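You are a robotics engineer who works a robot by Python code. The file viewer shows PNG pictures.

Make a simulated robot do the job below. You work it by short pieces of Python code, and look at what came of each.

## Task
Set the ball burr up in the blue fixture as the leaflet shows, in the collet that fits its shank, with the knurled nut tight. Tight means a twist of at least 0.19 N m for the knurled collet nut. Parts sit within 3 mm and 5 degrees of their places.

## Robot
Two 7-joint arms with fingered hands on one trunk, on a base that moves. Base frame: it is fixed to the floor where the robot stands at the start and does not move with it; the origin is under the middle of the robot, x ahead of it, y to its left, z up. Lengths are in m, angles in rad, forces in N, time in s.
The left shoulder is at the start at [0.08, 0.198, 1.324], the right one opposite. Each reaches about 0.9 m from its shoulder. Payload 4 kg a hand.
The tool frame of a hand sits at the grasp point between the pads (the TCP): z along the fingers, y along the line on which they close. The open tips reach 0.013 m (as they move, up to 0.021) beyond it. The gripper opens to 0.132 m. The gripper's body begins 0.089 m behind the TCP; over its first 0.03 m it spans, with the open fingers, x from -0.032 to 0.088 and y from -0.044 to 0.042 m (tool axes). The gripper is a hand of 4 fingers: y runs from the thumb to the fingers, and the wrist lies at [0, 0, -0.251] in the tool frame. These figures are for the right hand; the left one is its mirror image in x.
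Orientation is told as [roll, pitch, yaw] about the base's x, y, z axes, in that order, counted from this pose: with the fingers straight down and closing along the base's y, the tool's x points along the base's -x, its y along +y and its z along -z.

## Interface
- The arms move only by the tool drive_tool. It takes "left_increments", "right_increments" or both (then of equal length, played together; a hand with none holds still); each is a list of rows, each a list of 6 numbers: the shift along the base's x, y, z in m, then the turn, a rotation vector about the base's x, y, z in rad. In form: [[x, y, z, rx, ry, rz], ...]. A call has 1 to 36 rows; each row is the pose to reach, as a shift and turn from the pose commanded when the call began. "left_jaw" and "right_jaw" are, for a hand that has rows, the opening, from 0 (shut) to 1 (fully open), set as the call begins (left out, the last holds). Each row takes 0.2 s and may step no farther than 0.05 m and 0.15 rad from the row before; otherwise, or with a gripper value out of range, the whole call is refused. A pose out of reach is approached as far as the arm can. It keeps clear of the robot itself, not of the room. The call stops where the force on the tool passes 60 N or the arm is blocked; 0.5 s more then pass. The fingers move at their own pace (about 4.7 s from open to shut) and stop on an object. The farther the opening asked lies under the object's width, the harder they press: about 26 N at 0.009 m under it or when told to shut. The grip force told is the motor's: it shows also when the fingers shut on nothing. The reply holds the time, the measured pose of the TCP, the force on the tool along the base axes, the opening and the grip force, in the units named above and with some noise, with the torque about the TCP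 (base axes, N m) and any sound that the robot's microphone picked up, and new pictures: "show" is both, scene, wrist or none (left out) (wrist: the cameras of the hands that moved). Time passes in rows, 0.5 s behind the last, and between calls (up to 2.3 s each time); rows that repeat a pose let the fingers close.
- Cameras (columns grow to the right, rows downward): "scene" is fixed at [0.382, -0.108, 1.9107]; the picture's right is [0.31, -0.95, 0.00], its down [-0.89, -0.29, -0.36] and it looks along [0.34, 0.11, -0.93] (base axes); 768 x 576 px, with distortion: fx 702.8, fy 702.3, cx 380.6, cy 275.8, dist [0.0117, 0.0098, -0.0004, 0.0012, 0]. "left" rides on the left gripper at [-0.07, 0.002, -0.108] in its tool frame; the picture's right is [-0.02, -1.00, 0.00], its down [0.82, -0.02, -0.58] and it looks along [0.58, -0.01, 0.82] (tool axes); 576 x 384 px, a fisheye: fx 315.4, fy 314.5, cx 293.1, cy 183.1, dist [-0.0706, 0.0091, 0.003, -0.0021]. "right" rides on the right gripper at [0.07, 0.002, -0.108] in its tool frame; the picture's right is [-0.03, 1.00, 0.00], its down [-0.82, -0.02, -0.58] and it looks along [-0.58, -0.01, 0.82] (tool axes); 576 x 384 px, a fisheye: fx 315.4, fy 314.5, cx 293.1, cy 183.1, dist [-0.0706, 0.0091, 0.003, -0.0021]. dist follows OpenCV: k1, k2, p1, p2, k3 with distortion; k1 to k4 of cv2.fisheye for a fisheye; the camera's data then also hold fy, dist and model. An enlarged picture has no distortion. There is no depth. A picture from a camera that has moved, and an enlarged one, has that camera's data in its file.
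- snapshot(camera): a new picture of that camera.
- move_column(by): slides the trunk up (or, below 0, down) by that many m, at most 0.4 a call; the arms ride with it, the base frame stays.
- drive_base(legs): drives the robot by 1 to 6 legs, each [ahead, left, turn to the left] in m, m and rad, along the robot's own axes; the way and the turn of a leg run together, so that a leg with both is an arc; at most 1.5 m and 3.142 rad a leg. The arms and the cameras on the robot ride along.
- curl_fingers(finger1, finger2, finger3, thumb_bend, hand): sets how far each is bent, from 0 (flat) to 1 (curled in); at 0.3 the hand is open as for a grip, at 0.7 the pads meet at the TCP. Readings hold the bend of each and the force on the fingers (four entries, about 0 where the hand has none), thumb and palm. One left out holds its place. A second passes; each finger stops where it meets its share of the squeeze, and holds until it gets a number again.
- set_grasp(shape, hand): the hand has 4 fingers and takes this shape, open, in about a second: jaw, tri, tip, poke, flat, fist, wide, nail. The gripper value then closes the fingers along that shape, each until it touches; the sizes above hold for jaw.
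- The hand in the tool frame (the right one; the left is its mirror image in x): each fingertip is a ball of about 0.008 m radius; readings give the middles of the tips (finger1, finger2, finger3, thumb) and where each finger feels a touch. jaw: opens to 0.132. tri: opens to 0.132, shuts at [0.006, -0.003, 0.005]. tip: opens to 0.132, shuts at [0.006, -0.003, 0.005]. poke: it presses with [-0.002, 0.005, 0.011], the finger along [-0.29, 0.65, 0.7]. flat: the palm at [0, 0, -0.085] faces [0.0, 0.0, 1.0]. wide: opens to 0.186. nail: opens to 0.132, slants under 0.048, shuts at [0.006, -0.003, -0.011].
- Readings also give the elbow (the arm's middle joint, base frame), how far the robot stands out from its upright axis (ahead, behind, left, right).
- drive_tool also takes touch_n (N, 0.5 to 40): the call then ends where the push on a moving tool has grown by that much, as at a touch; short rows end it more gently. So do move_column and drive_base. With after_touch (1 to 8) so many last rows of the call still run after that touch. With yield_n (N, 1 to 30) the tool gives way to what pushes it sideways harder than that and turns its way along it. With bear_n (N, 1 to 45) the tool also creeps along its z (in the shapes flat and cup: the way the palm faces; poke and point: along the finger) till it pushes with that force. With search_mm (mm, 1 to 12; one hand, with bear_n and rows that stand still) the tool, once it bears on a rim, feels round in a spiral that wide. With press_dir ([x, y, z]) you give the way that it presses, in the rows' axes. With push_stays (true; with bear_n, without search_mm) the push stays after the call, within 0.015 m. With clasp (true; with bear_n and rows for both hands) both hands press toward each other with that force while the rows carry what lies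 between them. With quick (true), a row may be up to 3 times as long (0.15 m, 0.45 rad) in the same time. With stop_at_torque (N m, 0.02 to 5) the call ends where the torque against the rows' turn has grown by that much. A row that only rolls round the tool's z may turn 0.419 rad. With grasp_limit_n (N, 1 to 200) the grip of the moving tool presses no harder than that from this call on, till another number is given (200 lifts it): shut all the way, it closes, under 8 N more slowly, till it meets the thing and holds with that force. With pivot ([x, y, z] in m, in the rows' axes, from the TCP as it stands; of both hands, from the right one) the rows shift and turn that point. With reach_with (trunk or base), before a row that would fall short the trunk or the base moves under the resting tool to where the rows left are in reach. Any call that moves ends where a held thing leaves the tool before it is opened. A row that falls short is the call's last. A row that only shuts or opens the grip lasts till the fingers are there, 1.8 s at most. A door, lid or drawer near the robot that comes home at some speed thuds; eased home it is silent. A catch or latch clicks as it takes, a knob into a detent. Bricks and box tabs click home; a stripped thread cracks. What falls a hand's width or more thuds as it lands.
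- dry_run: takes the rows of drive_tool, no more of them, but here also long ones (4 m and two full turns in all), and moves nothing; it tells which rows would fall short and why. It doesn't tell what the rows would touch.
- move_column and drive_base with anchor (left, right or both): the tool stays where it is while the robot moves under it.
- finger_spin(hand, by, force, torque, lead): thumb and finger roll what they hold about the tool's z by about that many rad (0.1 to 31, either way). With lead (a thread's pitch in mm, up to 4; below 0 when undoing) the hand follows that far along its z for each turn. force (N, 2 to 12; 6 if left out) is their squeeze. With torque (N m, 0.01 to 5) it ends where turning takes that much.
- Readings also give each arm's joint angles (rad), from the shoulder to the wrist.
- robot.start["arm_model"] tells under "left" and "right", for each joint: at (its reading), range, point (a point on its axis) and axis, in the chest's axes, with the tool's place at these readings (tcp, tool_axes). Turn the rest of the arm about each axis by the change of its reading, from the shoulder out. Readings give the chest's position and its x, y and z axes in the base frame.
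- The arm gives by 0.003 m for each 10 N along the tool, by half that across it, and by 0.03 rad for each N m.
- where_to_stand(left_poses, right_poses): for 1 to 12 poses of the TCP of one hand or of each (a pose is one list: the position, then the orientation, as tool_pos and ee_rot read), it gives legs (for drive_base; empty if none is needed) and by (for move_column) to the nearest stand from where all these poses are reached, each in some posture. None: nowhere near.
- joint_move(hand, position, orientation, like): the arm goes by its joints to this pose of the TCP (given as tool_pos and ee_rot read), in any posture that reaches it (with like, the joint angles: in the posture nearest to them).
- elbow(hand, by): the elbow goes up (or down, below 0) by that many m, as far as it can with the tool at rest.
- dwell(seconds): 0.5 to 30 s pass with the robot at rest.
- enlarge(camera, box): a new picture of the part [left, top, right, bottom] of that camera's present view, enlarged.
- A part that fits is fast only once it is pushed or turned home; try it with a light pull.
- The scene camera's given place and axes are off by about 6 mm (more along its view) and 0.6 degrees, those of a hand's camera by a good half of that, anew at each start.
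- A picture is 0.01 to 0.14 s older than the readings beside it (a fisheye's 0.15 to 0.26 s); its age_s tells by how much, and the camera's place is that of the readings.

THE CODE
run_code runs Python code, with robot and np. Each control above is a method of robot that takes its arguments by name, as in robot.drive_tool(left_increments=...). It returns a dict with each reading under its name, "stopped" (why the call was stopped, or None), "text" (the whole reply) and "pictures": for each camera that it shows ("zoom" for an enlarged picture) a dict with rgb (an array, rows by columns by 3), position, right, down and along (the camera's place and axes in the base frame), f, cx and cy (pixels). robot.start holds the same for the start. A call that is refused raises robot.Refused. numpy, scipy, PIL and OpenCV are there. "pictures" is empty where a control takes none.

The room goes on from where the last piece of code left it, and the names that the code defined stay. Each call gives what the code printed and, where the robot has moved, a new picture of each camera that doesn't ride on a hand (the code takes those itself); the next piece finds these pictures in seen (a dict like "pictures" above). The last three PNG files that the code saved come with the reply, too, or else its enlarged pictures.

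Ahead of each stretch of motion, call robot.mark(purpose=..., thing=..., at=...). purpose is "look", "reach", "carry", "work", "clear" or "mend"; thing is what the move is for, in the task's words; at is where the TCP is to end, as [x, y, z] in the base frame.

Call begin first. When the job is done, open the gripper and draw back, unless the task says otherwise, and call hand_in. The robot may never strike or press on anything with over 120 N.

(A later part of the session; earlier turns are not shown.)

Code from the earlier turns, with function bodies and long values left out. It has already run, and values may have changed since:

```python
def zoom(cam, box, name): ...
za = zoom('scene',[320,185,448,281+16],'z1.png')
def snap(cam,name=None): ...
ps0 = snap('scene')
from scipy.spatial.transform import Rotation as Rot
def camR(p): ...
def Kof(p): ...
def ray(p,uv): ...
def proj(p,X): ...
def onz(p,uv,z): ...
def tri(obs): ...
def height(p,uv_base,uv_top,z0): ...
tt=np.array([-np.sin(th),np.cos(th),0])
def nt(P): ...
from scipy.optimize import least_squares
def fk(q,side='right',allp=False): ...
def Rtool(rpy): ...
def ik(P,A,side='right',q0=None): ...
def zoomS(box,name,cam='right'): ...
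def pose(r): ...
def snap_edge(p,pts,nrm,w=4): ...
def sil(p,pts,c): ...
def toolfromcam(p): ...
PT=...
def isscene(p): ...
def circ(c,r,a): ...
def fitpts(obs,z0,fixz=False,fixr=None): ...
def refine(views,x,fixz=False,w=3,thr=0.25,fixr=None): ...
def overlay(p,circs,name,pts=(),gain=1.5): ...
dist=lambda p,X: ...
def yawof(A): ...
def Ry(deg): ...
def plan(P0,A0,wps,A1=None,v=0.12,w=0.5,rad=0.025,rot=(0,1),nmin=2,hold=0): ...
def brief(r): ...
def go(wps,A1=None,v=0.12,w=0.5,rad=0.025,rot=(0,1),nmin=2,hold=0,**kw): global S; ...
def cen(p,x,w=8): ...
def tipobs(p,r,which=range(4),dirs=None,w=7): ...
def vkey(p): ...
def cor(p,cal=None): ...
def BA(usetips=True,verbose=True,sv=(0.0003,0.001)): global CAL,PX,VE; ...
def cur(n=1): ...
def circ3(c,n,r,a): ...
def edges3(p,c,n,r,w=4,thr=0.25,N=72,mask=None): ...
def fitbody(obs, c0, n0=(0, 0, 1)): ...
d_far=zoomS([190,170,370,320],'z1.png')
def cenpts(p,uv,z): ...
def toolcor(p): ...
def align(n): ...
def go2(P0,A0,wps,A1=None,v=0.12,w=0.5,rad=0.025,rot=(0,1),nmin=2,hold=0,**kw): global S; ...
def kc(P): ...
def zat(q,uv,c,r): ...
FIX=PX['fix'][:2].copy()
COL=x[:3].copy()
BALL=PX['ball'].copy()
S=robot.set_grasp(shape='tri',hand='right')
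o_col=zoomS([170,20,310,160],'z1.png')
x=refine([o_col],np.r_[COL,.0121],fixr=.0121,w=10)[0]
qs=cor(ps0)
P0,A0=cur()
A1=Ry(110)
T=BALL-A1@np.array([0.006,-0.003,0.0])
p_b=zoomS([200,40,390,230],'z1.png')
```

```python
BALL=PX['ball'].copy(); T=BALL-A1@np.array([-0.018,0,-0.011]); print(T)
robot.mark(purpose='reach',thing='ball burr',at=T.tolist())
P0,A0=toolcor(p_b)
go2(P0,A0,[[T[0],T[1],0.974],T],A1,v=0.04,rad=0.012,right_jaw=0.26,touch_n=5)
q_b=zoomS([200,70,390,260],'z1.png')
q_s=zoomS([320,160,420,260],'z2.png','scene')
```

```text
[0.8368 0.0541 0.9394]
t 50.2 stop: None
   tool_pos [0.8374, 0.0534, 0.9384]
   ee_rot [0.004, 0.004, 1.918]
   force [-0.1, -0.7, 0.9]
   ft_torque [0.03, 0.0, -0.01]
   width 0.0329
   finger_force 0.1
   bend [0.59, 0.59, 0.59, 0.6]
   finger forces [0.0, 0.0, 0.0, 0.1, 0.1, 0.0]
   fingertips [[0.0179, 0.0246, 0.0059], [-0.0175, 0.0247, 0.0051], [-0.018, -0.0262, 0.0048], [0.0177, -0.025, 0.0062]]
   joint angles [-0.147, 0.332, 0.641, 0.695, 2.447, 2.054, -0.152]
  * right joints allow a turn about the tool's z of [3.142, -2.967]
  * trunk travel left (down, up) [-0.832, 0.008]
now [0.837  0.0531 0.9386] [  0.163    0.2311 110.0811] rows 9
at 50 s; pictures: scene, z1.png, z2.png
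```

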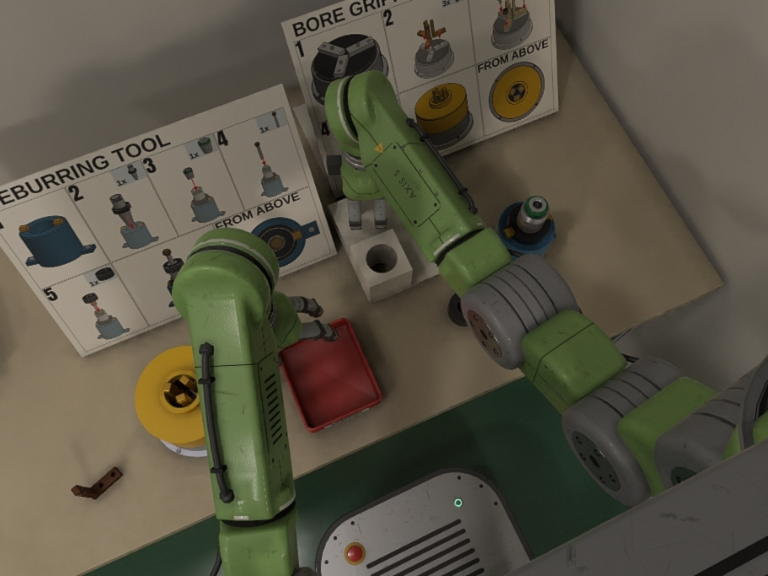

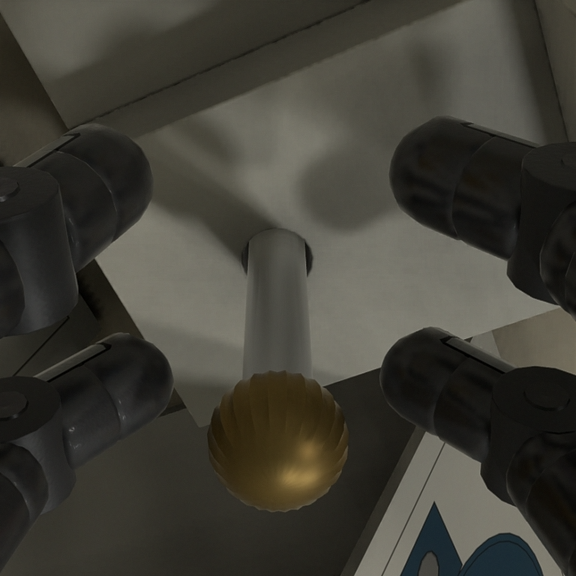

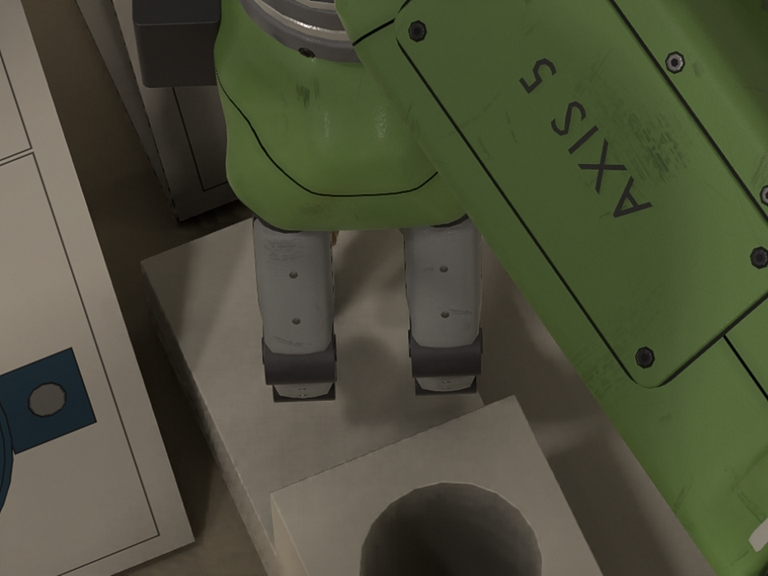

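```python
def sphere(p,uv,r):
    q=cor(p); D=ray(q,uv); d=D.mean(0); d/=np.linalg.norm(d); a=np.arccos(D@d).mean()
    s=least_squares(lambda c:(np.linalg.norm(np.cross(c,D),axis=1)-r)*1000,d*r/np.sin(a),x_scale=.001); return q['position']+s.x
P,A=toolfromcam(q_b); b=sphere(q_b,[(208,440),(349,440),(279,371),(279,512)],.0109); print(b,A.T@(b-P))
h=onz(cor(q_b),(277,258),PX['bhole'][2]); print(h,A.T@(h-P))
off=(A.T@(h-P))[0]+0.018
if abs(off)<0.002:
    S=robot.curl_fingers(finger2=0.76,finger3=0.76,hand='right'); brief(S)
    r_b=zoomS([200,70,390,260],'z1.png')
```

```text
[0.8303 0.0708 0.9482] [-0.0188  0.0003 -0.0097]
[0.831  0.0691 0.8931] [-0.0172  0.0001  0.0455]
t 51.5 stop: None
   tool_pos [0.8373, 0.0549, 0.9388]
   ee_rot [0.004, 0.004, 1.92]
   force [-0.1, 0.6, 0.6]
   mean force [-0.02, 0.02, -0.11]
   ft_torque [0.02, 0.03, -0.03]
   width 0.0351
   finger_force 2.8
   bend [0.6, 0.68, 0.69, 0.6]
   finger forces [0.0, 2.9, 2.8, 0.1, 0.0, 0.1]
   fingertips [[0.0176, 0.0249, 0.005], [-0.0179, 0.0136, 0.0019], [-0.0179, -0.0125, 0.0014], [0.0177, -0.025, 0.0062]]
   touch [None, [-0.0176, 0.0058, 0.0021], [-0.0182, -0.006, 0.002], None]
   joint angles [-0.148, 0.332, 0.637, 0.695, 2.449, 2.049, -0.148]
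  * trunk travel left (down, up) [-0.832, 0.008]
at 51 s; pictures: scene, z1.png
```

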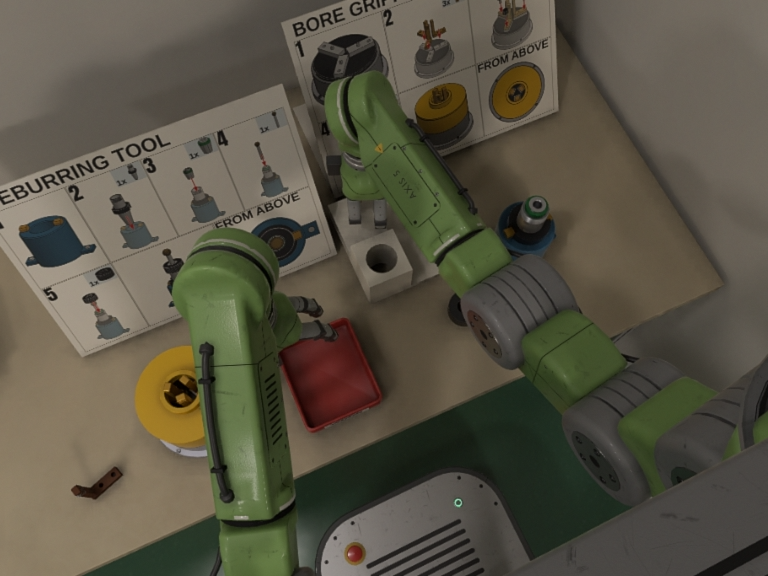

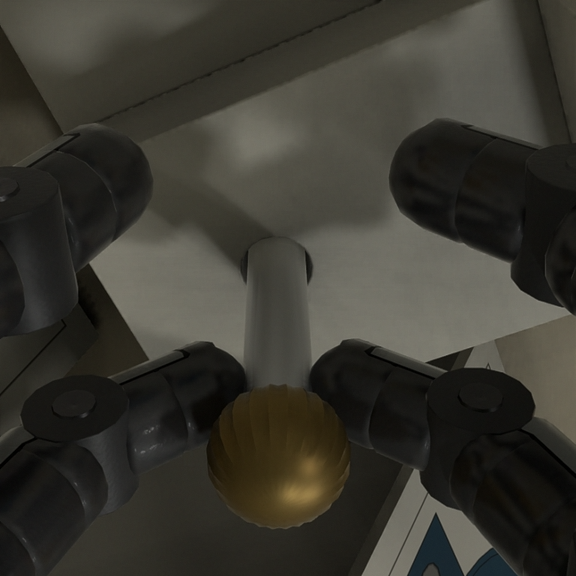

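```python
COL=np.r_[0.8734,-0.1888,1.0125]
T=np.r_[COL[:2],1.103]-A1@np.array([-0.018,0,0])
robot.mark(purpose='carry',thing='ball burr',at=[T[0],T[1],1.043])
P0,A0=cur()
go([[P0[0],P0[1],1.01],[*(P0[:2]+0.55*(T[:2]-P0[:2])),1.105],T],A1,v=0.085,rad=0.03,grasp_limit_n=24)
S11=S
s_b=zoomS([200,50,390,240],'z1.png')
s_s=zoomS([490,165,580,255],'z2.png','scene')
```

```text
t 56.7 stop: None
   tool_pos [0.8789, -0.2041, 1.1036]
   ee_rot [-0.001, 0.002, 1.919]
   force [-0.1, 0.3, -0.4]
   ft_torque [-0.04, -0.02, 0.05]
   width 0.0351
   finger_force 3.2
   bend [0.6, 0.68, 0.69, 0.6]
   finger forces [0.1, 2.8, 2.9, 0.0, 0.1, 0.1]
   fingertips [[0.0176, 0.0249, 0.005], [-0.0179, 0.0136, 0.0019], [-0.0179, -0.0125, 0.0014], [0.0177, -0.025, 0.0062]]
   touch [None, [-0.0177, 0.0059, 0.0017], [-0.0179, -0.0056, 0.0014], None]
   joint angles [0.367, -0.379, 1.656, 0.766, 1.911, 2.791, -1.204]
  * right joints allow a turn about the tool's z of [4.189, -1.745]
  * trunk travel left (down, up) [-0.832, 0.008]
now [ 0.8793 -0.2055  1.1037] [ -0.0324  -0.068  110.1168] rows 21
at 57 s; pictures: scene, z1.png, z2.png
```

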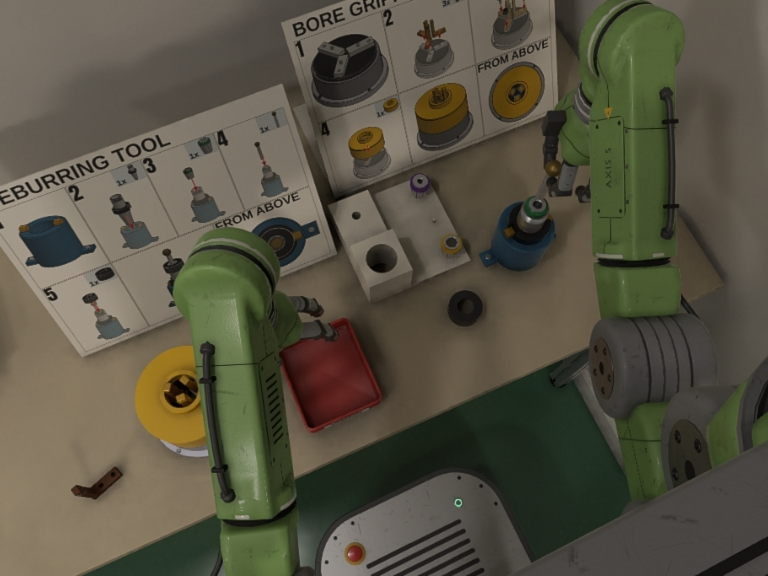

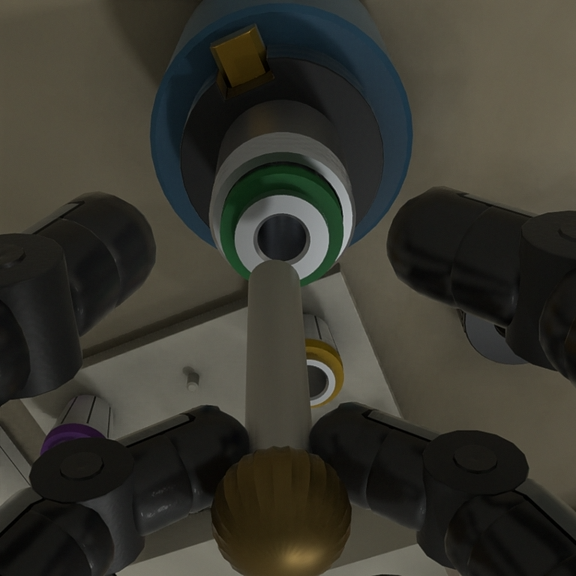

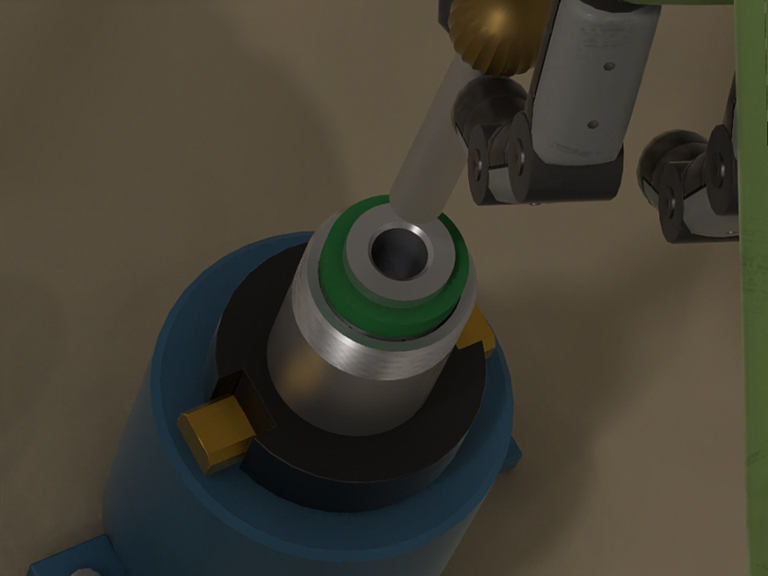

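```python
t_h=zoomS([255,90,335,170],'z1.png'); t_b=zoomS([245,165,345,265],'z3.png')
t_s=zoomS([505,150,580,225],'z2.png','scene')
def anchored(p,X,r=.0121,ref=None):
    ref=p if ref is None else ref
    c=refine([ref],np.r_[X,r],fixz=True,w=10)[0]; c=refine([ref],c,fixz=True,w=3)[0]; print('seen',c)
    q=cor(p); q['position']=q['position']+(X-c[:3]); return q
qh=anchored(t_h,COL); qs=anchored(t_s,COL); qb=anchored(t_b,COL,ref=t_h)
print(proj(qh,COL),proj(qs,COL))
```

```text
seen [ 0.8719 -0.1883  1.0125  0.0121]
seen [ 0.8734 -0.1886  1.0125  0.012 ]
seen [ 0.8719 -0.1883  1.0125  0.0121]
[273.7829 235.5794] [345.4795 415.8591]
at 57 s; pictures: z1.png, z3.png, z2.png
```

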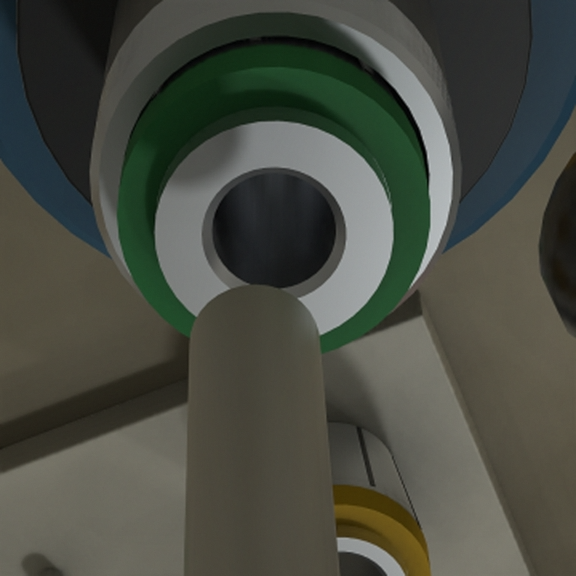

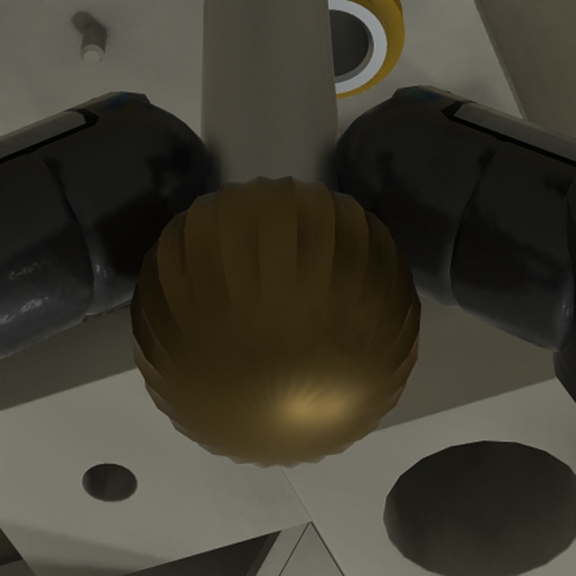

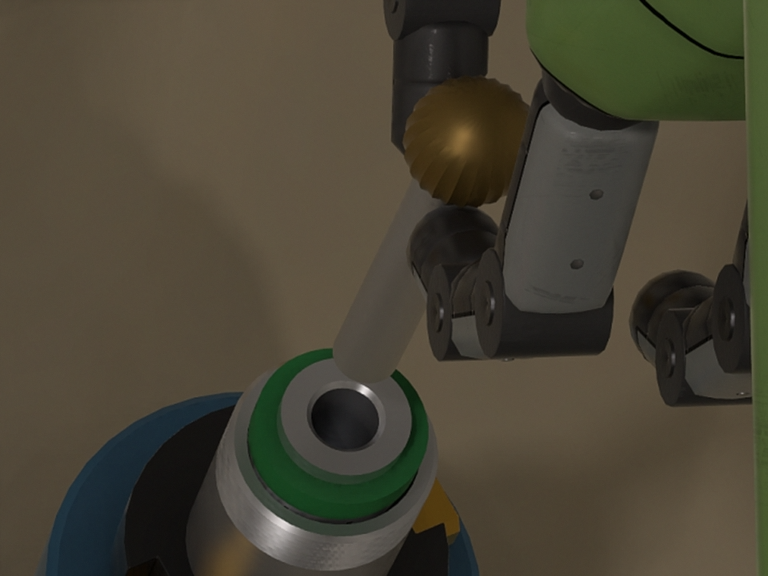

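```python
def endfit(obs,z0,r=.006):
    D=[(q['position'],ray(q,uv)) for q,uv in obs]
    def f(x): return np.concatenate([(np.linalg.norm((o+d*((x[2]-o[2])/d[:,2])[:,None])[:,:2]-x[:2],axis=1)-r)*1000 for o,d in D])
    s=least_squares(f,np.r_[COL[:2],z0],x_scale=.001); return s.x,np.round(s.fun,2)
eh=sil(t_h,[(190,341),(200,312),(225,292),(255,284),(285,291),(308,311),(319,340)],(255,345))
es=sil(t_s,[(333,348),(338,366),(352,379),(367,382),(385,378),(397,364)],(367,349))
E,res=endfit([(qh,eh),(qs,es)],1.03); print('end',E,E-COL,res)
B,res=tri([(qb,(276,321.5)),(qs,(470,141))]); print('ball',B,res,'len',np.linalg.norm(B-E),'axis',(B-E)/np.linalg.norm(B-E))
P,A=toolfromcam(t_h); P=P+qh['position']-cor(t_h)['position']; print(A.T@(B-P),A.T@(E-P))
```

```text
end [ 0.8747 -0.1873  1.0343] [0.0013 0.0015 0.0218] [ 0.2   0.03 -0.12 -0.17  0.19 -0.15 -0.06 -0.03 -0.17 -0.06  0.48 -0.11
  0.04]
ball [ 0.8733 -0.1876  1.1157] [np.float64(2.040162578401076e-05), np.float64(2.0401625784098114e-05)] len 0.08138129123296894 axis [-0.0172 -0.0032  0.9998]
[-0.0199  0.0007 -0.012 ] [-0.0195 -0.0006  0.0694]
at 57 s; pictures: none, as the robot has not moved
```

```python
n=(B-E)/np.linalg.norm(B-E); Rc=align(n); P1=COL+[0,0,0.0045]+Rc@(P-E); print(P1-P)
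go2(P,A,[P1],Rc@A,nmin=4)
u_h=zoomS([255,105,335,185],'z1.png'); u_s=zoomS([505,155,580,230],'z2.png','scene')
qh=anchored(u_h,COL); qs=anchored(u_s,COL,ref=t_s)
print(proj(qh,COL),proj(qs,COL))
```

```text
[-0.0001 -0.0013 -0.0174]
t 58.0 stop: None
   tool_pos [0.8796, -0.2056, 1.0846]
   ee_rot [0.012, -0.005, 1.916]
   force [-0.3, 0.0, -0.9]
   ft_torque [-0.04, 0.02, -0.02]
   width 0.0351
   finger_force 2.2
   bend [0.6, 0.68, 0.69, 0.6]
   finger forces [0.1, 2.9, 2.8, 0.1, 0.1, 0.1]
   fingertips [[0.0176, 0.0249, 0.005], [-0.0179, 0.0136, 0.0019], [-0.0179, -0.0125, 0.0014], [0.0177, -0.025, 0.0062]]
   touch [None, [-0.0178, 0.0061, 0.0022], [-0.0181, -0.0053, 0.0017], None]
   joint angles [0.375, -0.37, 1.585, 0.808, 1.946, 2.763, -1.183]
  * right joints allow a turn about the tool's z of [4.189, -1.92]
  * trunk travel left (down, up) [-0.832, 0.008]
now [ 0.8793 -0.2067  1.0855] [  0.7538  -0.5406 109.9203] rows 4
seen [ 0.8736 -0.1896  1.0125  0.012 ]
seen [ 0.8734 -0.1886  1.0125  0.012 ]
[246.7466 195.1938] [345.5164 377.4483]
at 58 s; pictures: scene, z1.png, z2.png
```

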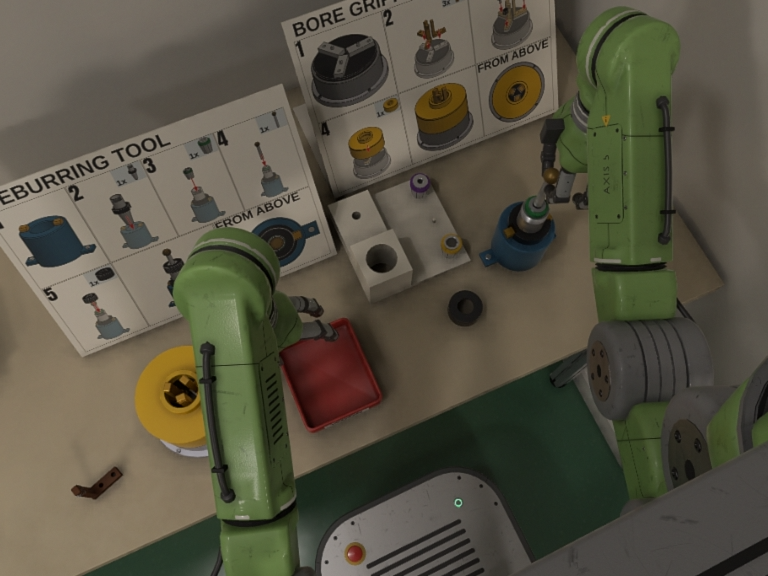

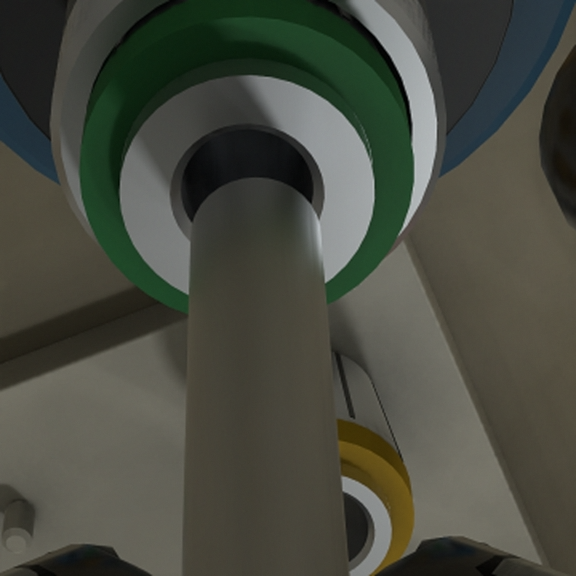

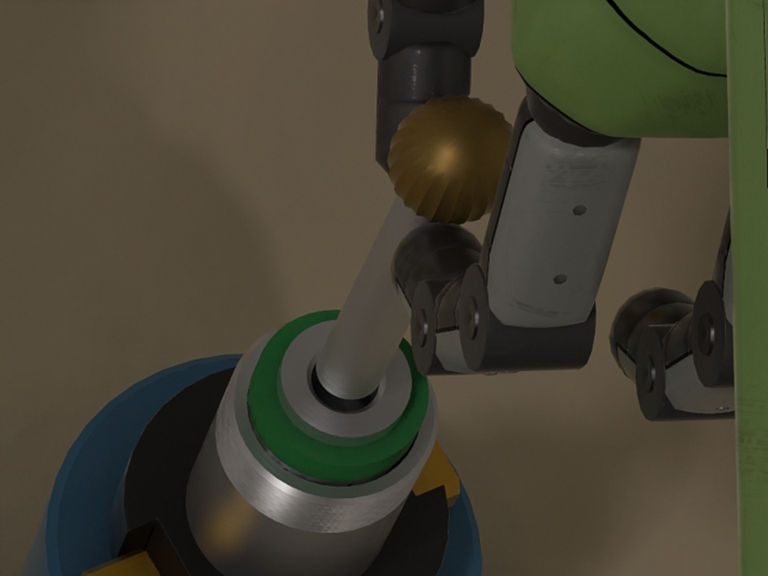

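```python
eh=sil(u_h,[(191,235),(201,205),(226,185),(256,177),(286,184),(309,204),(320,233)],(256,238))
es=sil(u_s,[(315,366),(320,384),(334,396),(349,399),(367,395),(379,381)],(349,366))
E,res=endfit([(qh,eh),(qs,es)],1.02); print('end',E,E-COL,res)
d=(COL-E)[:2]
assert np.linalg.norm(d)<0.002
zs=[.001,.002,.004,.006,.009,.013,.018,.023,.028,.033,.038,.042,.045,.047,.049,.051]
rows=[[d[0]*min(1,i/2),d[1]*min(1,i/2),-z,0,0,0] for i,z in enumerate(zs,1)]
S=robot.drive_tool(right_increments=rows,touch_n=2.5); brief(S); print(cur()[0],yawof(cur()[1]))
v_h=zoomS([220,90,370,240],'z1.png'); v_s=zoomS([505,160,580,235],'z2.png','scene')
```

```text
end [ 0.8722 -0.188   1.0184] [-0.0012  0.0008  0.0059] [ 0.16  0.05 -0.11 -0.23 -0.28 -0.28 -0.55 -0.29  0.    0.21  0.31  0.42
  0.38]
t 61.4 stop: stopped in row 15 (right hand): the force on the tool changed by as much as was asked; the commanded pose now lies on the row's line, as far along as the tool got
   tool_pos [0.8802, -0.2057, 1.0415]
   ee_rot [0.015, -0.008, 1.919]
   force [-0.5, -1.3, -0.1]
   ft_torque [-0.01, -0.04, 0.0]
   width 0.0351
   finger_force 3.5
   bend [0.6, 0.68, 0.69, 0.6]
   finger forces [0.1, 3.0, 2.9, 0.0, 0.0, 0.0]
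   fingertips [[0.0176, 0.0249, 0.005], [-0.0179, 0.0136, 0.0019], [-0.0179, -0.0125, 0.0014], [0.0177, -0.025, 0.0062]]
   touch [None, [-0.0189, 0.007, 0.002], [-0.0186, -0.0047, 0.0023], None]
   joint angles [0.377, -0.349, 1.403, 0.911, 2.08, 2.606, -1.049]
  * right joints allow a turn about the tool's z of [4.189, -2.094]
  * trunk travel left (down, up) [-0.829, 0.011]
  * stopped in row 15 (right hand) the force on the tool changed by as much as was asked; the commanded pose now lies on the row's line, as far along as the tool got
[ 0.8798 -0.2059  1.0415] [  0.9212  -0.5106 110.0748]
at 61 s; pictures: scene, z1.png, z2.png
```

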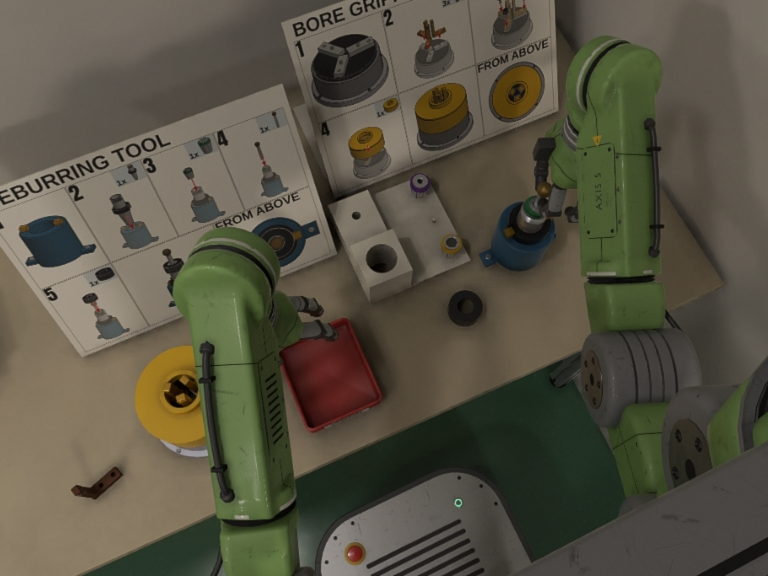

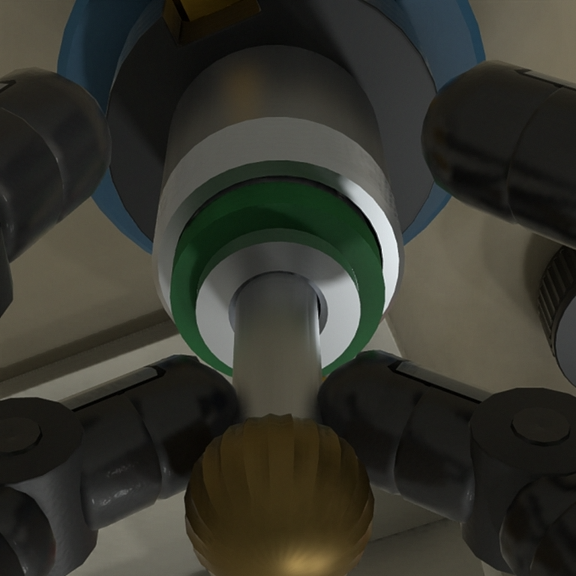

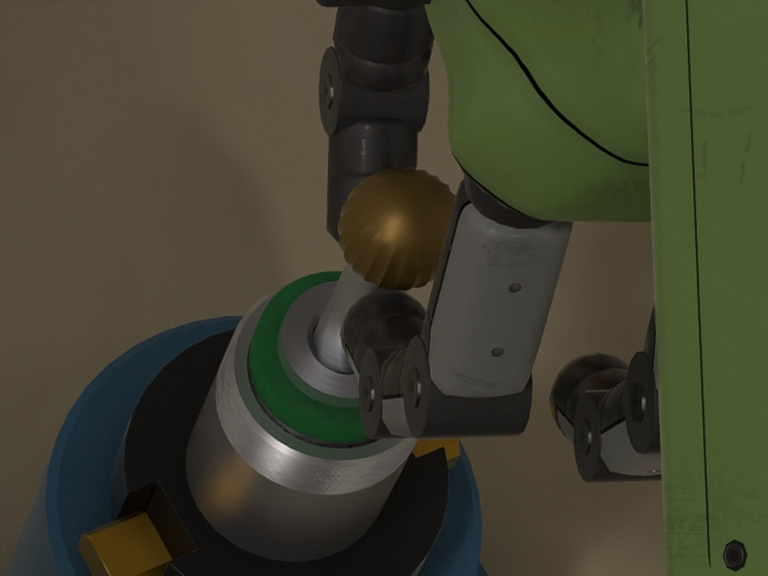

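```python
NUT=PX['nut'].copy()
P0,A0=cur()
wps=[[P0[0],P0[1],1.095],[*(P0[:2]+0.75*(NUT[:2]-P0[:2])),1.088],[*NUT[:2],1.02],[*NUT[:2],0.922]]
print(robot.dry_run(right_increments=plan(P0,A0,wps,Ry(208),rot=(0.1,0.9),rad=0.03,w=0.4))['text'])
print(robot.dry_run(right_increments=plan(P0,A0,[[*COL[:2],1.095]],Ry(195)))['text'])
```

```text
right hand would fall short: row 9, 10, 11, 12, 13 (row 9: joint 3, 6 at its end (1 is at the shoulder); short by 0.01 m and 0.07 rad; another posture of the arm reaches the last pose; with reach_with the robot looks for a place from which the rows are in reach)
right fingertips at the last pose, as now bent (base frame): [[0.77, -0.15, 0.917], [0.732, -0.156, 0.92], [0.72, -0.134, 0.92], [0.746, -0.105, 0.916]]
every row is in reach
right fingertips at the last pose, as now bent (base frame): [[0.898, -0.209, 1.09], [0.86, -0.206, 1.093], [0.853, -0.182, 1.093], [0.885, -0.16, 1.089]]
at 61 s; pictures: scene
```

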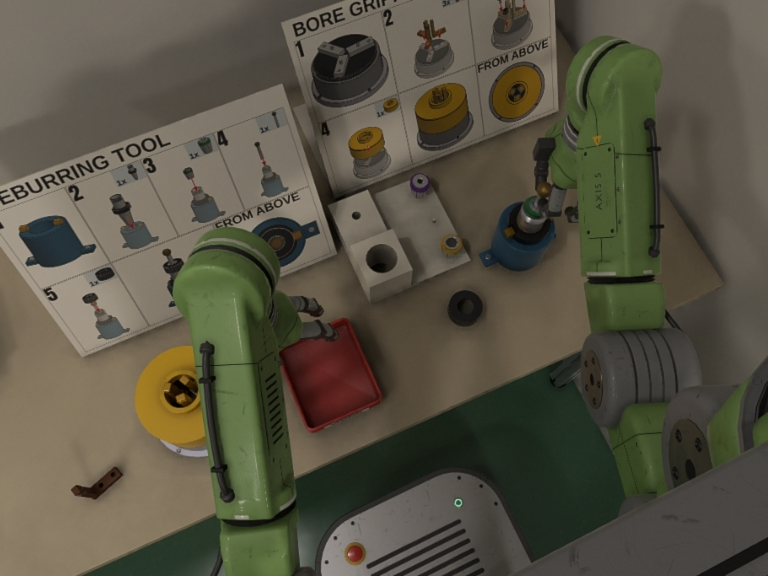

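```python
def cyl(c,r,z0,z1): return np.vstack([circ([c[0],c[1],z],r,np.linspace(0,2*np.pi,24)) for z in np.linspace(z0,z1,max(2,int((z1-z0)/.005)))])
OB={'burr':cyl(COL,.011,1.0,1.065),'holder':cyl(COL,.02,.95,1.012),'fix':cyl(COL,.044,.86,.956),'yellow':cyl(PX['yellow'],.016,.866,.908),
    'block':np.vstack([np.linspace(PX[a],PX[b],15)-[0,0,dz] for a,b in (('blk1','blk2'),('blk1','blk3')) for dz in np.arange(0,.08,.005)])}
def clear(P0,A0,rows,boxes,skip=0):
    out={}
    for k,X in OB.items():
        m=[]
        for r in np.array(rows)[skip:]:
            L=(X-P0-r[:3])@(Rot.from_rotvec(r[3:]).as_matrix()@A0)
            m.append(min(np.linalg.norm(np.maximum(0,np.maximum(np.array(lo)-L,L-np.array(hi))),axis=1).min() for lo,hi in boxes))
        out[k]=(round(min(m),3),int(np.argmin(m))+skip)
    return out
BX=[([-.035,.03,-.138],[.035,.082,.015]),([-.035,-.082,-.138],[.035,-.03,.015]),([-.04,-.05,-.25],[.1,.05,-.085])]
wps=[[P0[0],P0[1],1.092],[*(P0[:2]+0.35*(NUT[:2]-P0[:2])),1.075],[*NUT[:2],0.985],[*NUT[:2],0.922]]
rows=plan(P0,A0,wps,Ry(208),rot=(0.1,0.9),rad=0.03,w=0.4)
print(clear(P0,A0,rows,BX),len(rows))
txt=robot.dry_run(right_increments=rows)['text'];print(txt)
if txt.startswith('every') and min(v[0] for v in clear(P0,A0,rows,BX).values())>0.012:
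    robot.mark(purpose='clear',thing='ball burr',at=P0.tolist())
    S=robot.set_grasp(shape='jaw',hand='right'); print(S['right_width'],S['right_force'])
    w_h=zoomS([220,90,380,250],'z2.png')
    robot.mark(purpose='reach',thing='knurled collet nut',at=[NUT[0],NUT[1],0.877])
    go(wps,Ry(208),rot=(0.1,0.9),rad=0.03,w=0.4,right_jaw=0.52)
    S12=S
    w_n=zoomS([190,10,400,220],'z1.png')
    w_s=zoomS([490,165,580,255],'z3.png','scene')
```

```text
{'burr': (np.float64(0.0), 6), 'holder': (np.float64(0.022), 0), 'fix': (np.float64(0.019), 18), 'yellow': (np.float64(0.052), 21), 'block': (np.float64(0.014), 17)} 22
every row is in reach
right fingertips at the last pose, as now bent (base frame): [[0.77, -0.15, 0.917], [0.732, -0.156, 0.92], [0.72, -0.134, 0.92], [0.746, -0.105, 0.916]]
at 61 s; pictures: scene
```

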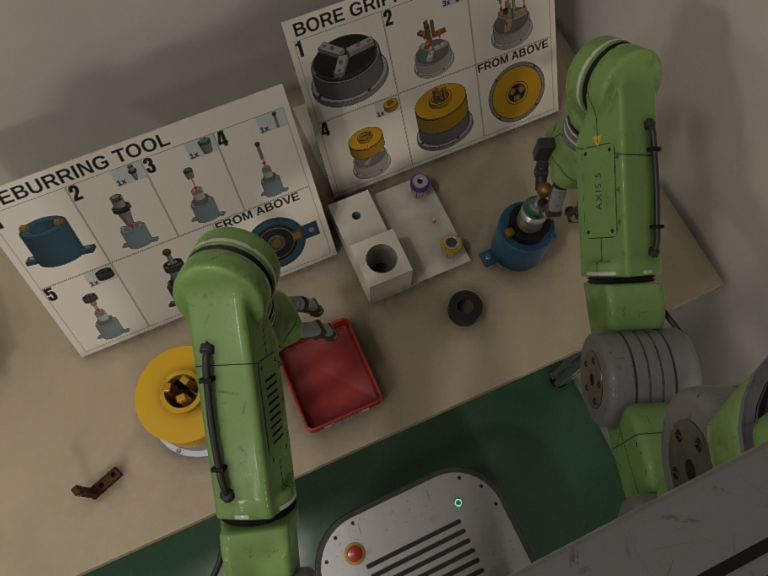

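```python
wps=[[P0[0],P0[1],1.10],[*(P0[:2]+0.35*(NUT[:2]-P0[:2])+[0.012,0.022]),1.095],[*NUT[:2],0.985],[*NUT[:2],0.922]]
rows=plan(P0,A0,wps,Ry(208),rot=(0.1,0.8),rad=0.03,w=0.4)
cl=clear(P0,A0,rows,BX);print(cl,len(rows))
txt=robot.dry_run(right_increments=rows)['text'];print(txt)
if txt.startswith('every') and min(v[0] for v in cl.values())>0.012:
    robot.mark(purpose='clear',thing='ball burr',at=P0.tolist())
    S=robot.set_grasp(shape='jaw',hand='right'); print(S['right_width'],S['right_force'])
    w_h=zoomS([220,90,380,250],'z2.png')
    robot.mark(purpose='reach',thing='knurled collet nut',at=[NUT[0],NUT[1],0.877])
    go(wps,Ry(208),rot=(0.1,0.8),rad=0.03,w=0.4,right_jaw=0.52)
    S12=S
    w_n=zoomS([190,10,400,220],'z1.png')
    w_s=zoomS([490,165,580,255],'z3.png','scene')
```

```text
{'burr': (np.float64(0.018), 4), 'holder': (np.float64(0.022), 0), 'fix': (np.float64(0.018), 17), 'yellow': (np.float64(0.052), 22), 'block': (np.float64(0.016), 19)} 23
every row is in reach
right fingertips at the last pose, as now bent (base frame): [[0.77, -0.15, 0.917], [0.732, -0.156, 0.92], [0.72, -0.134, 0.92], [0.746, -0.105, 0.916]]
0.1233 [-0.2, 0.3, -0.5]
t 67.4 stop: None
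   tool_pos [0.7425, -0.135, 0.922]
   ee_rot [0.005, 0.003, -2.657]
   force [-0.3, 0.6, -0.1]
   ft_torque [0.03, 0.0, 0.0]
   width 0.0684
   finger_force 0.0
   bend [0.49, 0.49, 0.5, 0.49]
   finger forces [0.0, 0.0, 0.1, 0.1, 0.0, 0.1]
   fingertips [[0.0175, 0.0416, 0.0052], [-0.0183, 0.0419, 0.0044], [-0.0179, -0.042, 0.0061], [0.0183, -0.0425, 0.0053]]
   joint angles [-0.005, -0.665, 1.175, 1.234, 2.381, 2.164, -2.065]
  * right joints allow a turn about the tool's z of [5.411, -1.047]
  * trunk travel left (down, up) [-0.829, 0.011]
now [ 0.7434 -0.136   0.9213] [   0.2136    0.1682 -152.0659] rows 23
at 68 s; pictures: scene, z2.png, z1.png, z3.png
```

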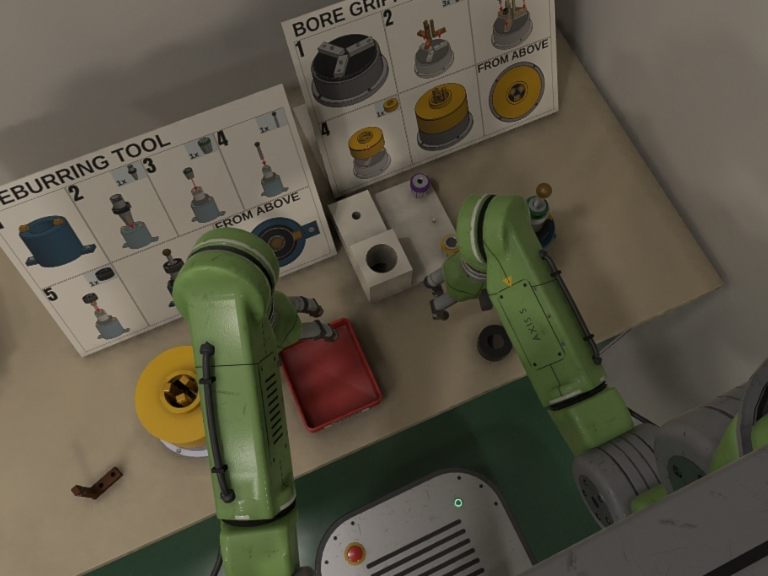

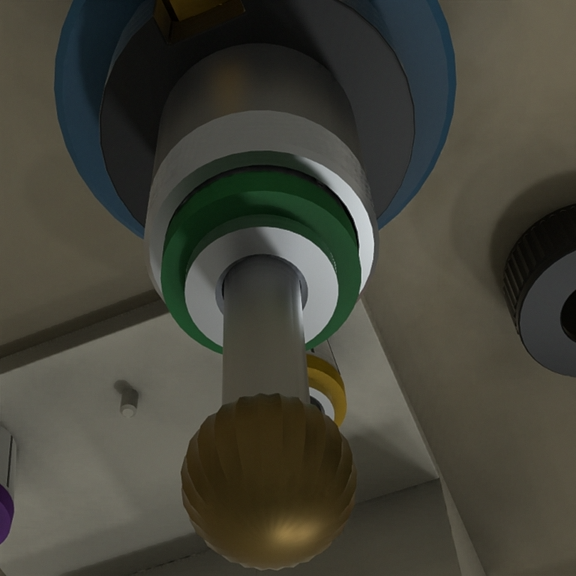

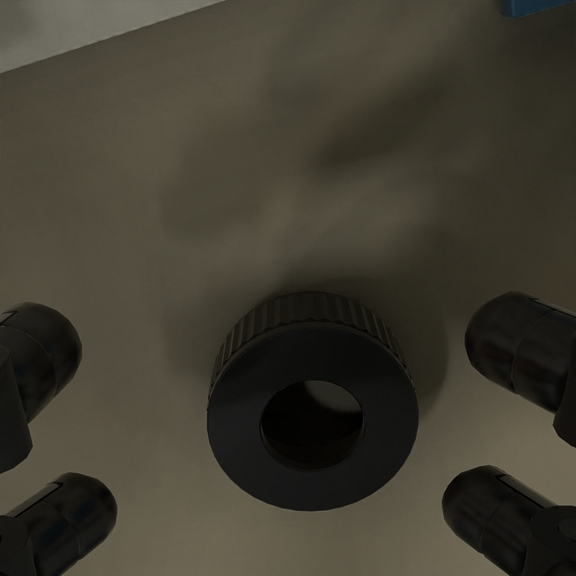

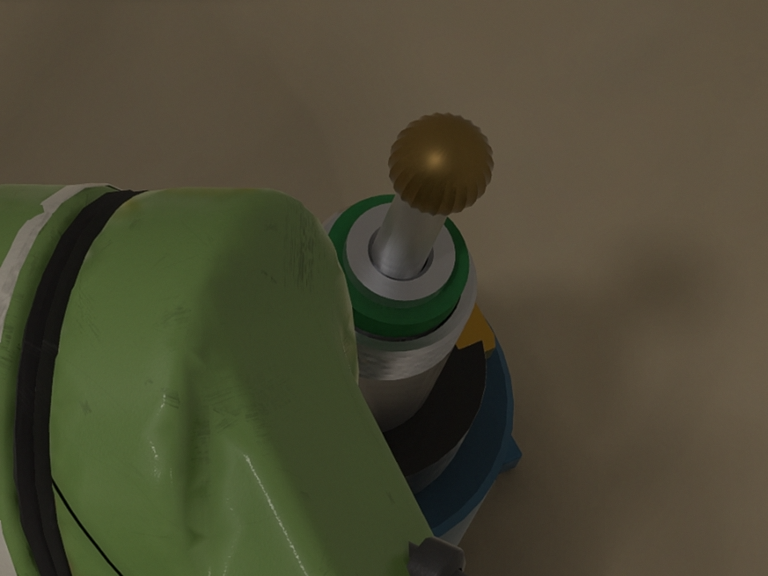

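```python
x_s=zoomS([410,260,560,385],'z1.png','scene')
pr12=snap('right','r.png')
print('hand cam',fitpts([(w_n,[(207,418),(419,418),(313,511),(313,322)])],NUT[2],fixz=True))
print('scene',onz(cor(ps0),(494,341),NUT[2]),'was',NUT)
print('in w_h',proj(cor(w_h),NUT), fitpts([(w_h,[(520,315),(535,277),(570,252),(535,355),(570,374)])],NUT[2],fixz=True))
print(S['text'])
```

```text
hand cam (array([ 0.7311, -0.1524,  0.8815,  0.0263]), np.float64(0.2682758258692741))
scene [ 0.7012 -0.1907  0.8815] was [ 0.7415 -0.1355  0.8815]
in w_h [596.3163 305.4186] (array([ 0.739 , -0.1345,  0.8815,  0.0253]), np.float64(0.12665755204756268))
time: 67.4
left_tool_pos: [0.5433, 0.0779, 1.0845]
left_ee_rot: [0.002, 0.003, 0.863]
left_force: [0.3, -0.5, -0.2]
left_ft_torque: [0.01, 0.0, 0.03]
left_width: 0.1319
left_finger_force: 0.1
left_shape: jaw
left_bend: [0.3, 0.3, 0.3, 0.3]
left_finger forces: [0.0, 0.0, 0.0, 0.0, 0.0, 0.0]
left_fingertips: [[-0.0182, 0.0744, 0.0053], [0.0178, 0.0737, 0.0039], [0.018, -0.0742, 0.0049], [-0.0176, -0.0746, 0.0044]]
left_joint angles: [-0.314, -0.735, 1.681, 1.119, 1.827, 2.88, -2.447]
left_elbow: [0.2818, -0.0371, 1.2252]
right_tool_pos: [0.7425, -0.135, 0.922]
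right_ee_rot: [0.005, 0.003, -2.657]
right_force: [-0.3, 0.6, -0.1]
right_ft_torque: [0.03, 0.0, 0.0]
right_width: 0.0684
right_finger_force: 0.0
right_shape: jaw
right_bend: [0.49, 0.49, 0.5, 0.49]
right_finger forces: [0.0, 0.0, 0.1, 0.1, 0.0, 0.1]
right_fingertips: [[0.0175, 0.0416, 0.0052], [-0.0183, 0.0419, 0.0044], [-0.0179, -0.042, 0.0061], [0.0183, -0.0425, 0.0053]]
right_joint angles: [-0.005, -0.665, 1.175, 1.234, 2.381, 2.164, -2.065]
right_elbow: [0.5154, -0.3418, 1.1567]
right joints allow a turn about the tool's z of: [5.411, -1.047]
trunk travel left (down, up): [-0.829, 0.011]
robot x, y, heading: [0.3144, -0.2585, 0.745]
stands out: [0.492, 0.275, 0.302, 0.275]
chest position: [0.3172, -0.2579, 1.419]
chest axes: [[0.7377, 0.6752, -0.0012], [-0.6752, 0.7377, 0.0002], [0.001, 0.0007, 1.0]]
at 68 s; pictures: z1.png, r.png
```

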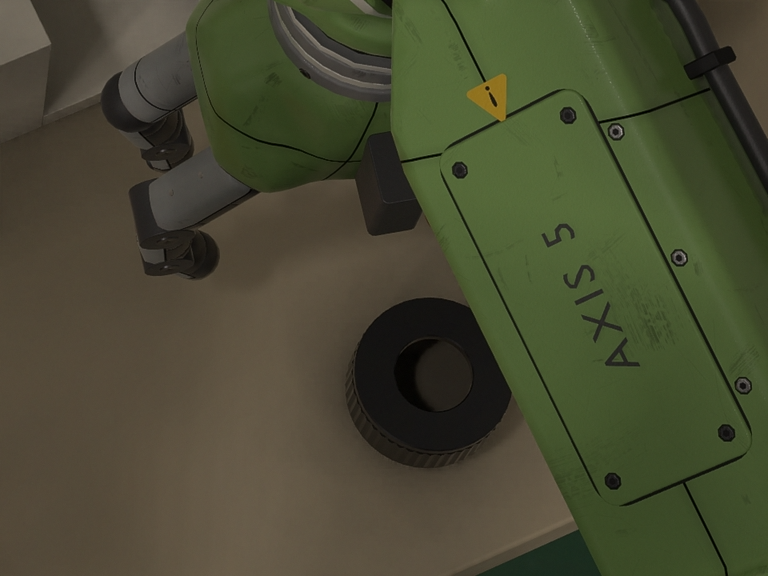

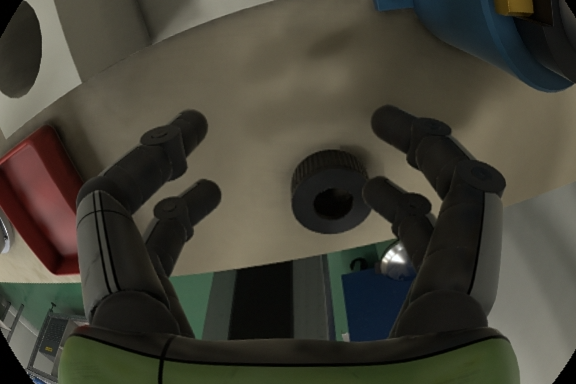

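```python
y_n=zoomS([265,125,395,255],'z1.png'); y_s=zoomS([450,300,540,390],'z2.png','scene')
x0_=np.r_[onz(cor(pr12),(331,201),NUT[2]),.0261]
a=refine([y_n],x0_,fixz=True,w=10)[0]; a=refine([y_n],a,fixz=True,w=3); print(a)
ai=refine([y_n],np.r_[a[0][:3],.0127],fixz=True,w=4,thr=.15); print(ai)
b=refine([y_s],np.r_[0.7012,-0.1907,NUT[2],.0261],fixz=True,w=10)[0]; b=refine([y_s],b,fixz=True,w=3); print(b)
print(refine([x_s],b[0],fixz=True,w=3))
print('edge',nt(onz(cor(x_s),[(400,574),(570,516)],0.8585)),'nut',nt(a[0][:3]))
print(toolfromcam(y_n)[0], proj(cor(pr12),PX['foot']))
```

```text
(array([ 0.7097, -0.1826,  0.8815,  0.0268]), np.float64(0.199), [64])
(array([ 0.709 , -0.1832,  0.8815,  0.0127]), np.float64(0.036), [72])
(array([ 0.7013, -0.1928,  0.8815,  0.0261]), np.float64(0.217), [68])
(array([ 0.7017, -0.193 ,  0.8815,  0.0259]), np.float64(0.238), [69])
edge [[ 0.3416 -0.5774  0.8585]
 [ 0.3359 -0.6375  0.8585]] nut [[ 0.4063 -0.6099  0.8815]]
[ 0.7432 -0.136   0.9215] [375.0932  11.1088]
at 68 s; pictures: z1.png, z2.png
```

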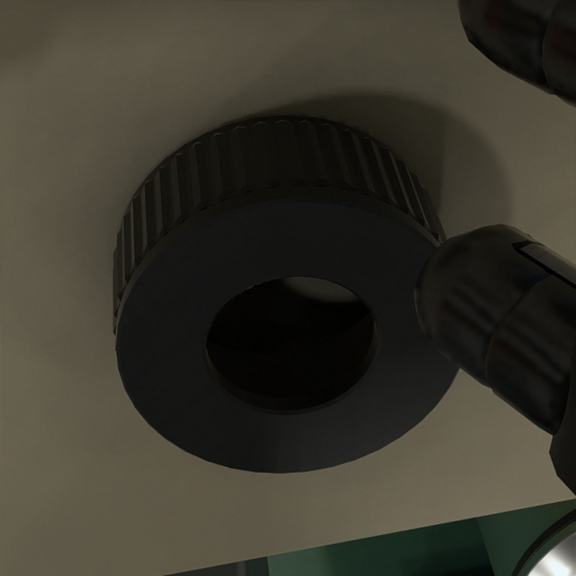

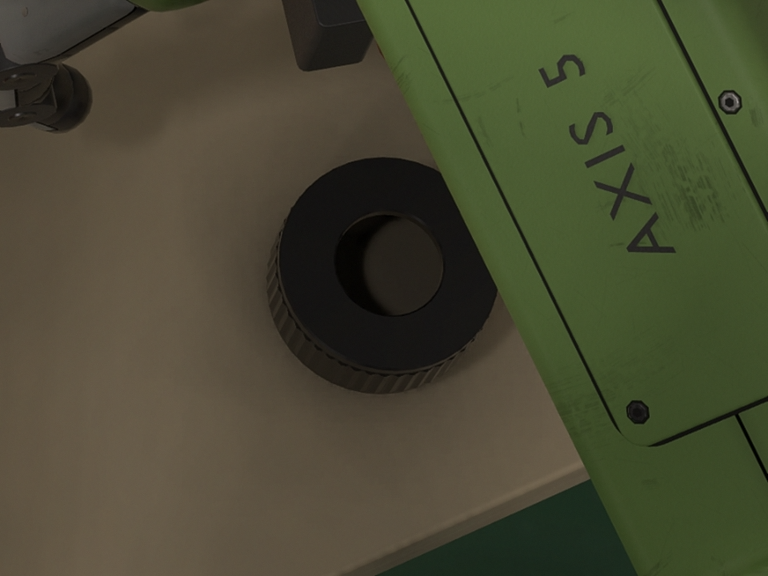

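```python
NUT=np.r_[0.7008,-0.1938,NUT[2]]
P0,A0=cur()
txt=robot.dry_run(right_increments=plan(P0,A0,[[*NUT[:2],0.912],[*NUT[:2],0.877]],Ry(200)))['text'];print(txt)
assert txt.startswith('every')
robot.mark(purpose='reach',thing='knurled collet nut',at=[NUT[0],NUT[1],0.877])
go([[*NUT[:2],0.912]],Ry(200),v=0.07)
z_n=zoomS([210,30,380,200],'z1.png')
a=refine([z_n],np.r_[NUT,.0127],fixz=True,w=14,thr=.15)[0]; a=refine([z_n],a,fixz=True,w=4,thr=.15); print(a)
overlay(z_n,[a[0],np.r_[a[0][:3],.0261]],'z1.png',gain=2)
```

```text
every row is in reach
right fingertips at the last pose, as now bent (base frame): [[0.731, -0.227, 0.872], [0.697, -0.239, 0.872], [0.669, -0.16, 0.871], [0.702, -0.148, 0.872]]
t 69.5 stop: None
   tool_pos [0.6989, -0.1928, 0.9109]
   ee_rot [-0.002, -0.001, -2.796]
   force [0.4, 0.0, 0.9]
   ft_torque [0.03, -0.02, 0.01]
   width 0.0684
   finger_force 0.1
   bend [0.49, 0.49, 0.5, 0.49]
   finger forces [0.0, 0.0, 0.0, 0.0, 0.0, 0.0]
   fingertips [[0.0175, 0.0416, 0.0052], [-0.0183, 0.0419, 0.0044], [-0.0179, -0.042, 0.0061], [0.0183, -0.0425, 0.0053]]
   joint angles [0.058, -0.911, 1.134, 1.478, 2.424, 2.105, -1.951]
  * right joints allow a turn about the tool's z of [5.236, -1.047]
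  * trunk travel left (down, up) [-0.829, 0.011]
now [ 0.6988 -0.1945  0.9115] [  -0.1628   -0.0186 -160.1283] rows 6
(array([ 0.702 , -0.1943,  0.8815,  0.0129]), np.float64(0.26), [62])
at 69 s; pictures: scene, z1.png
```

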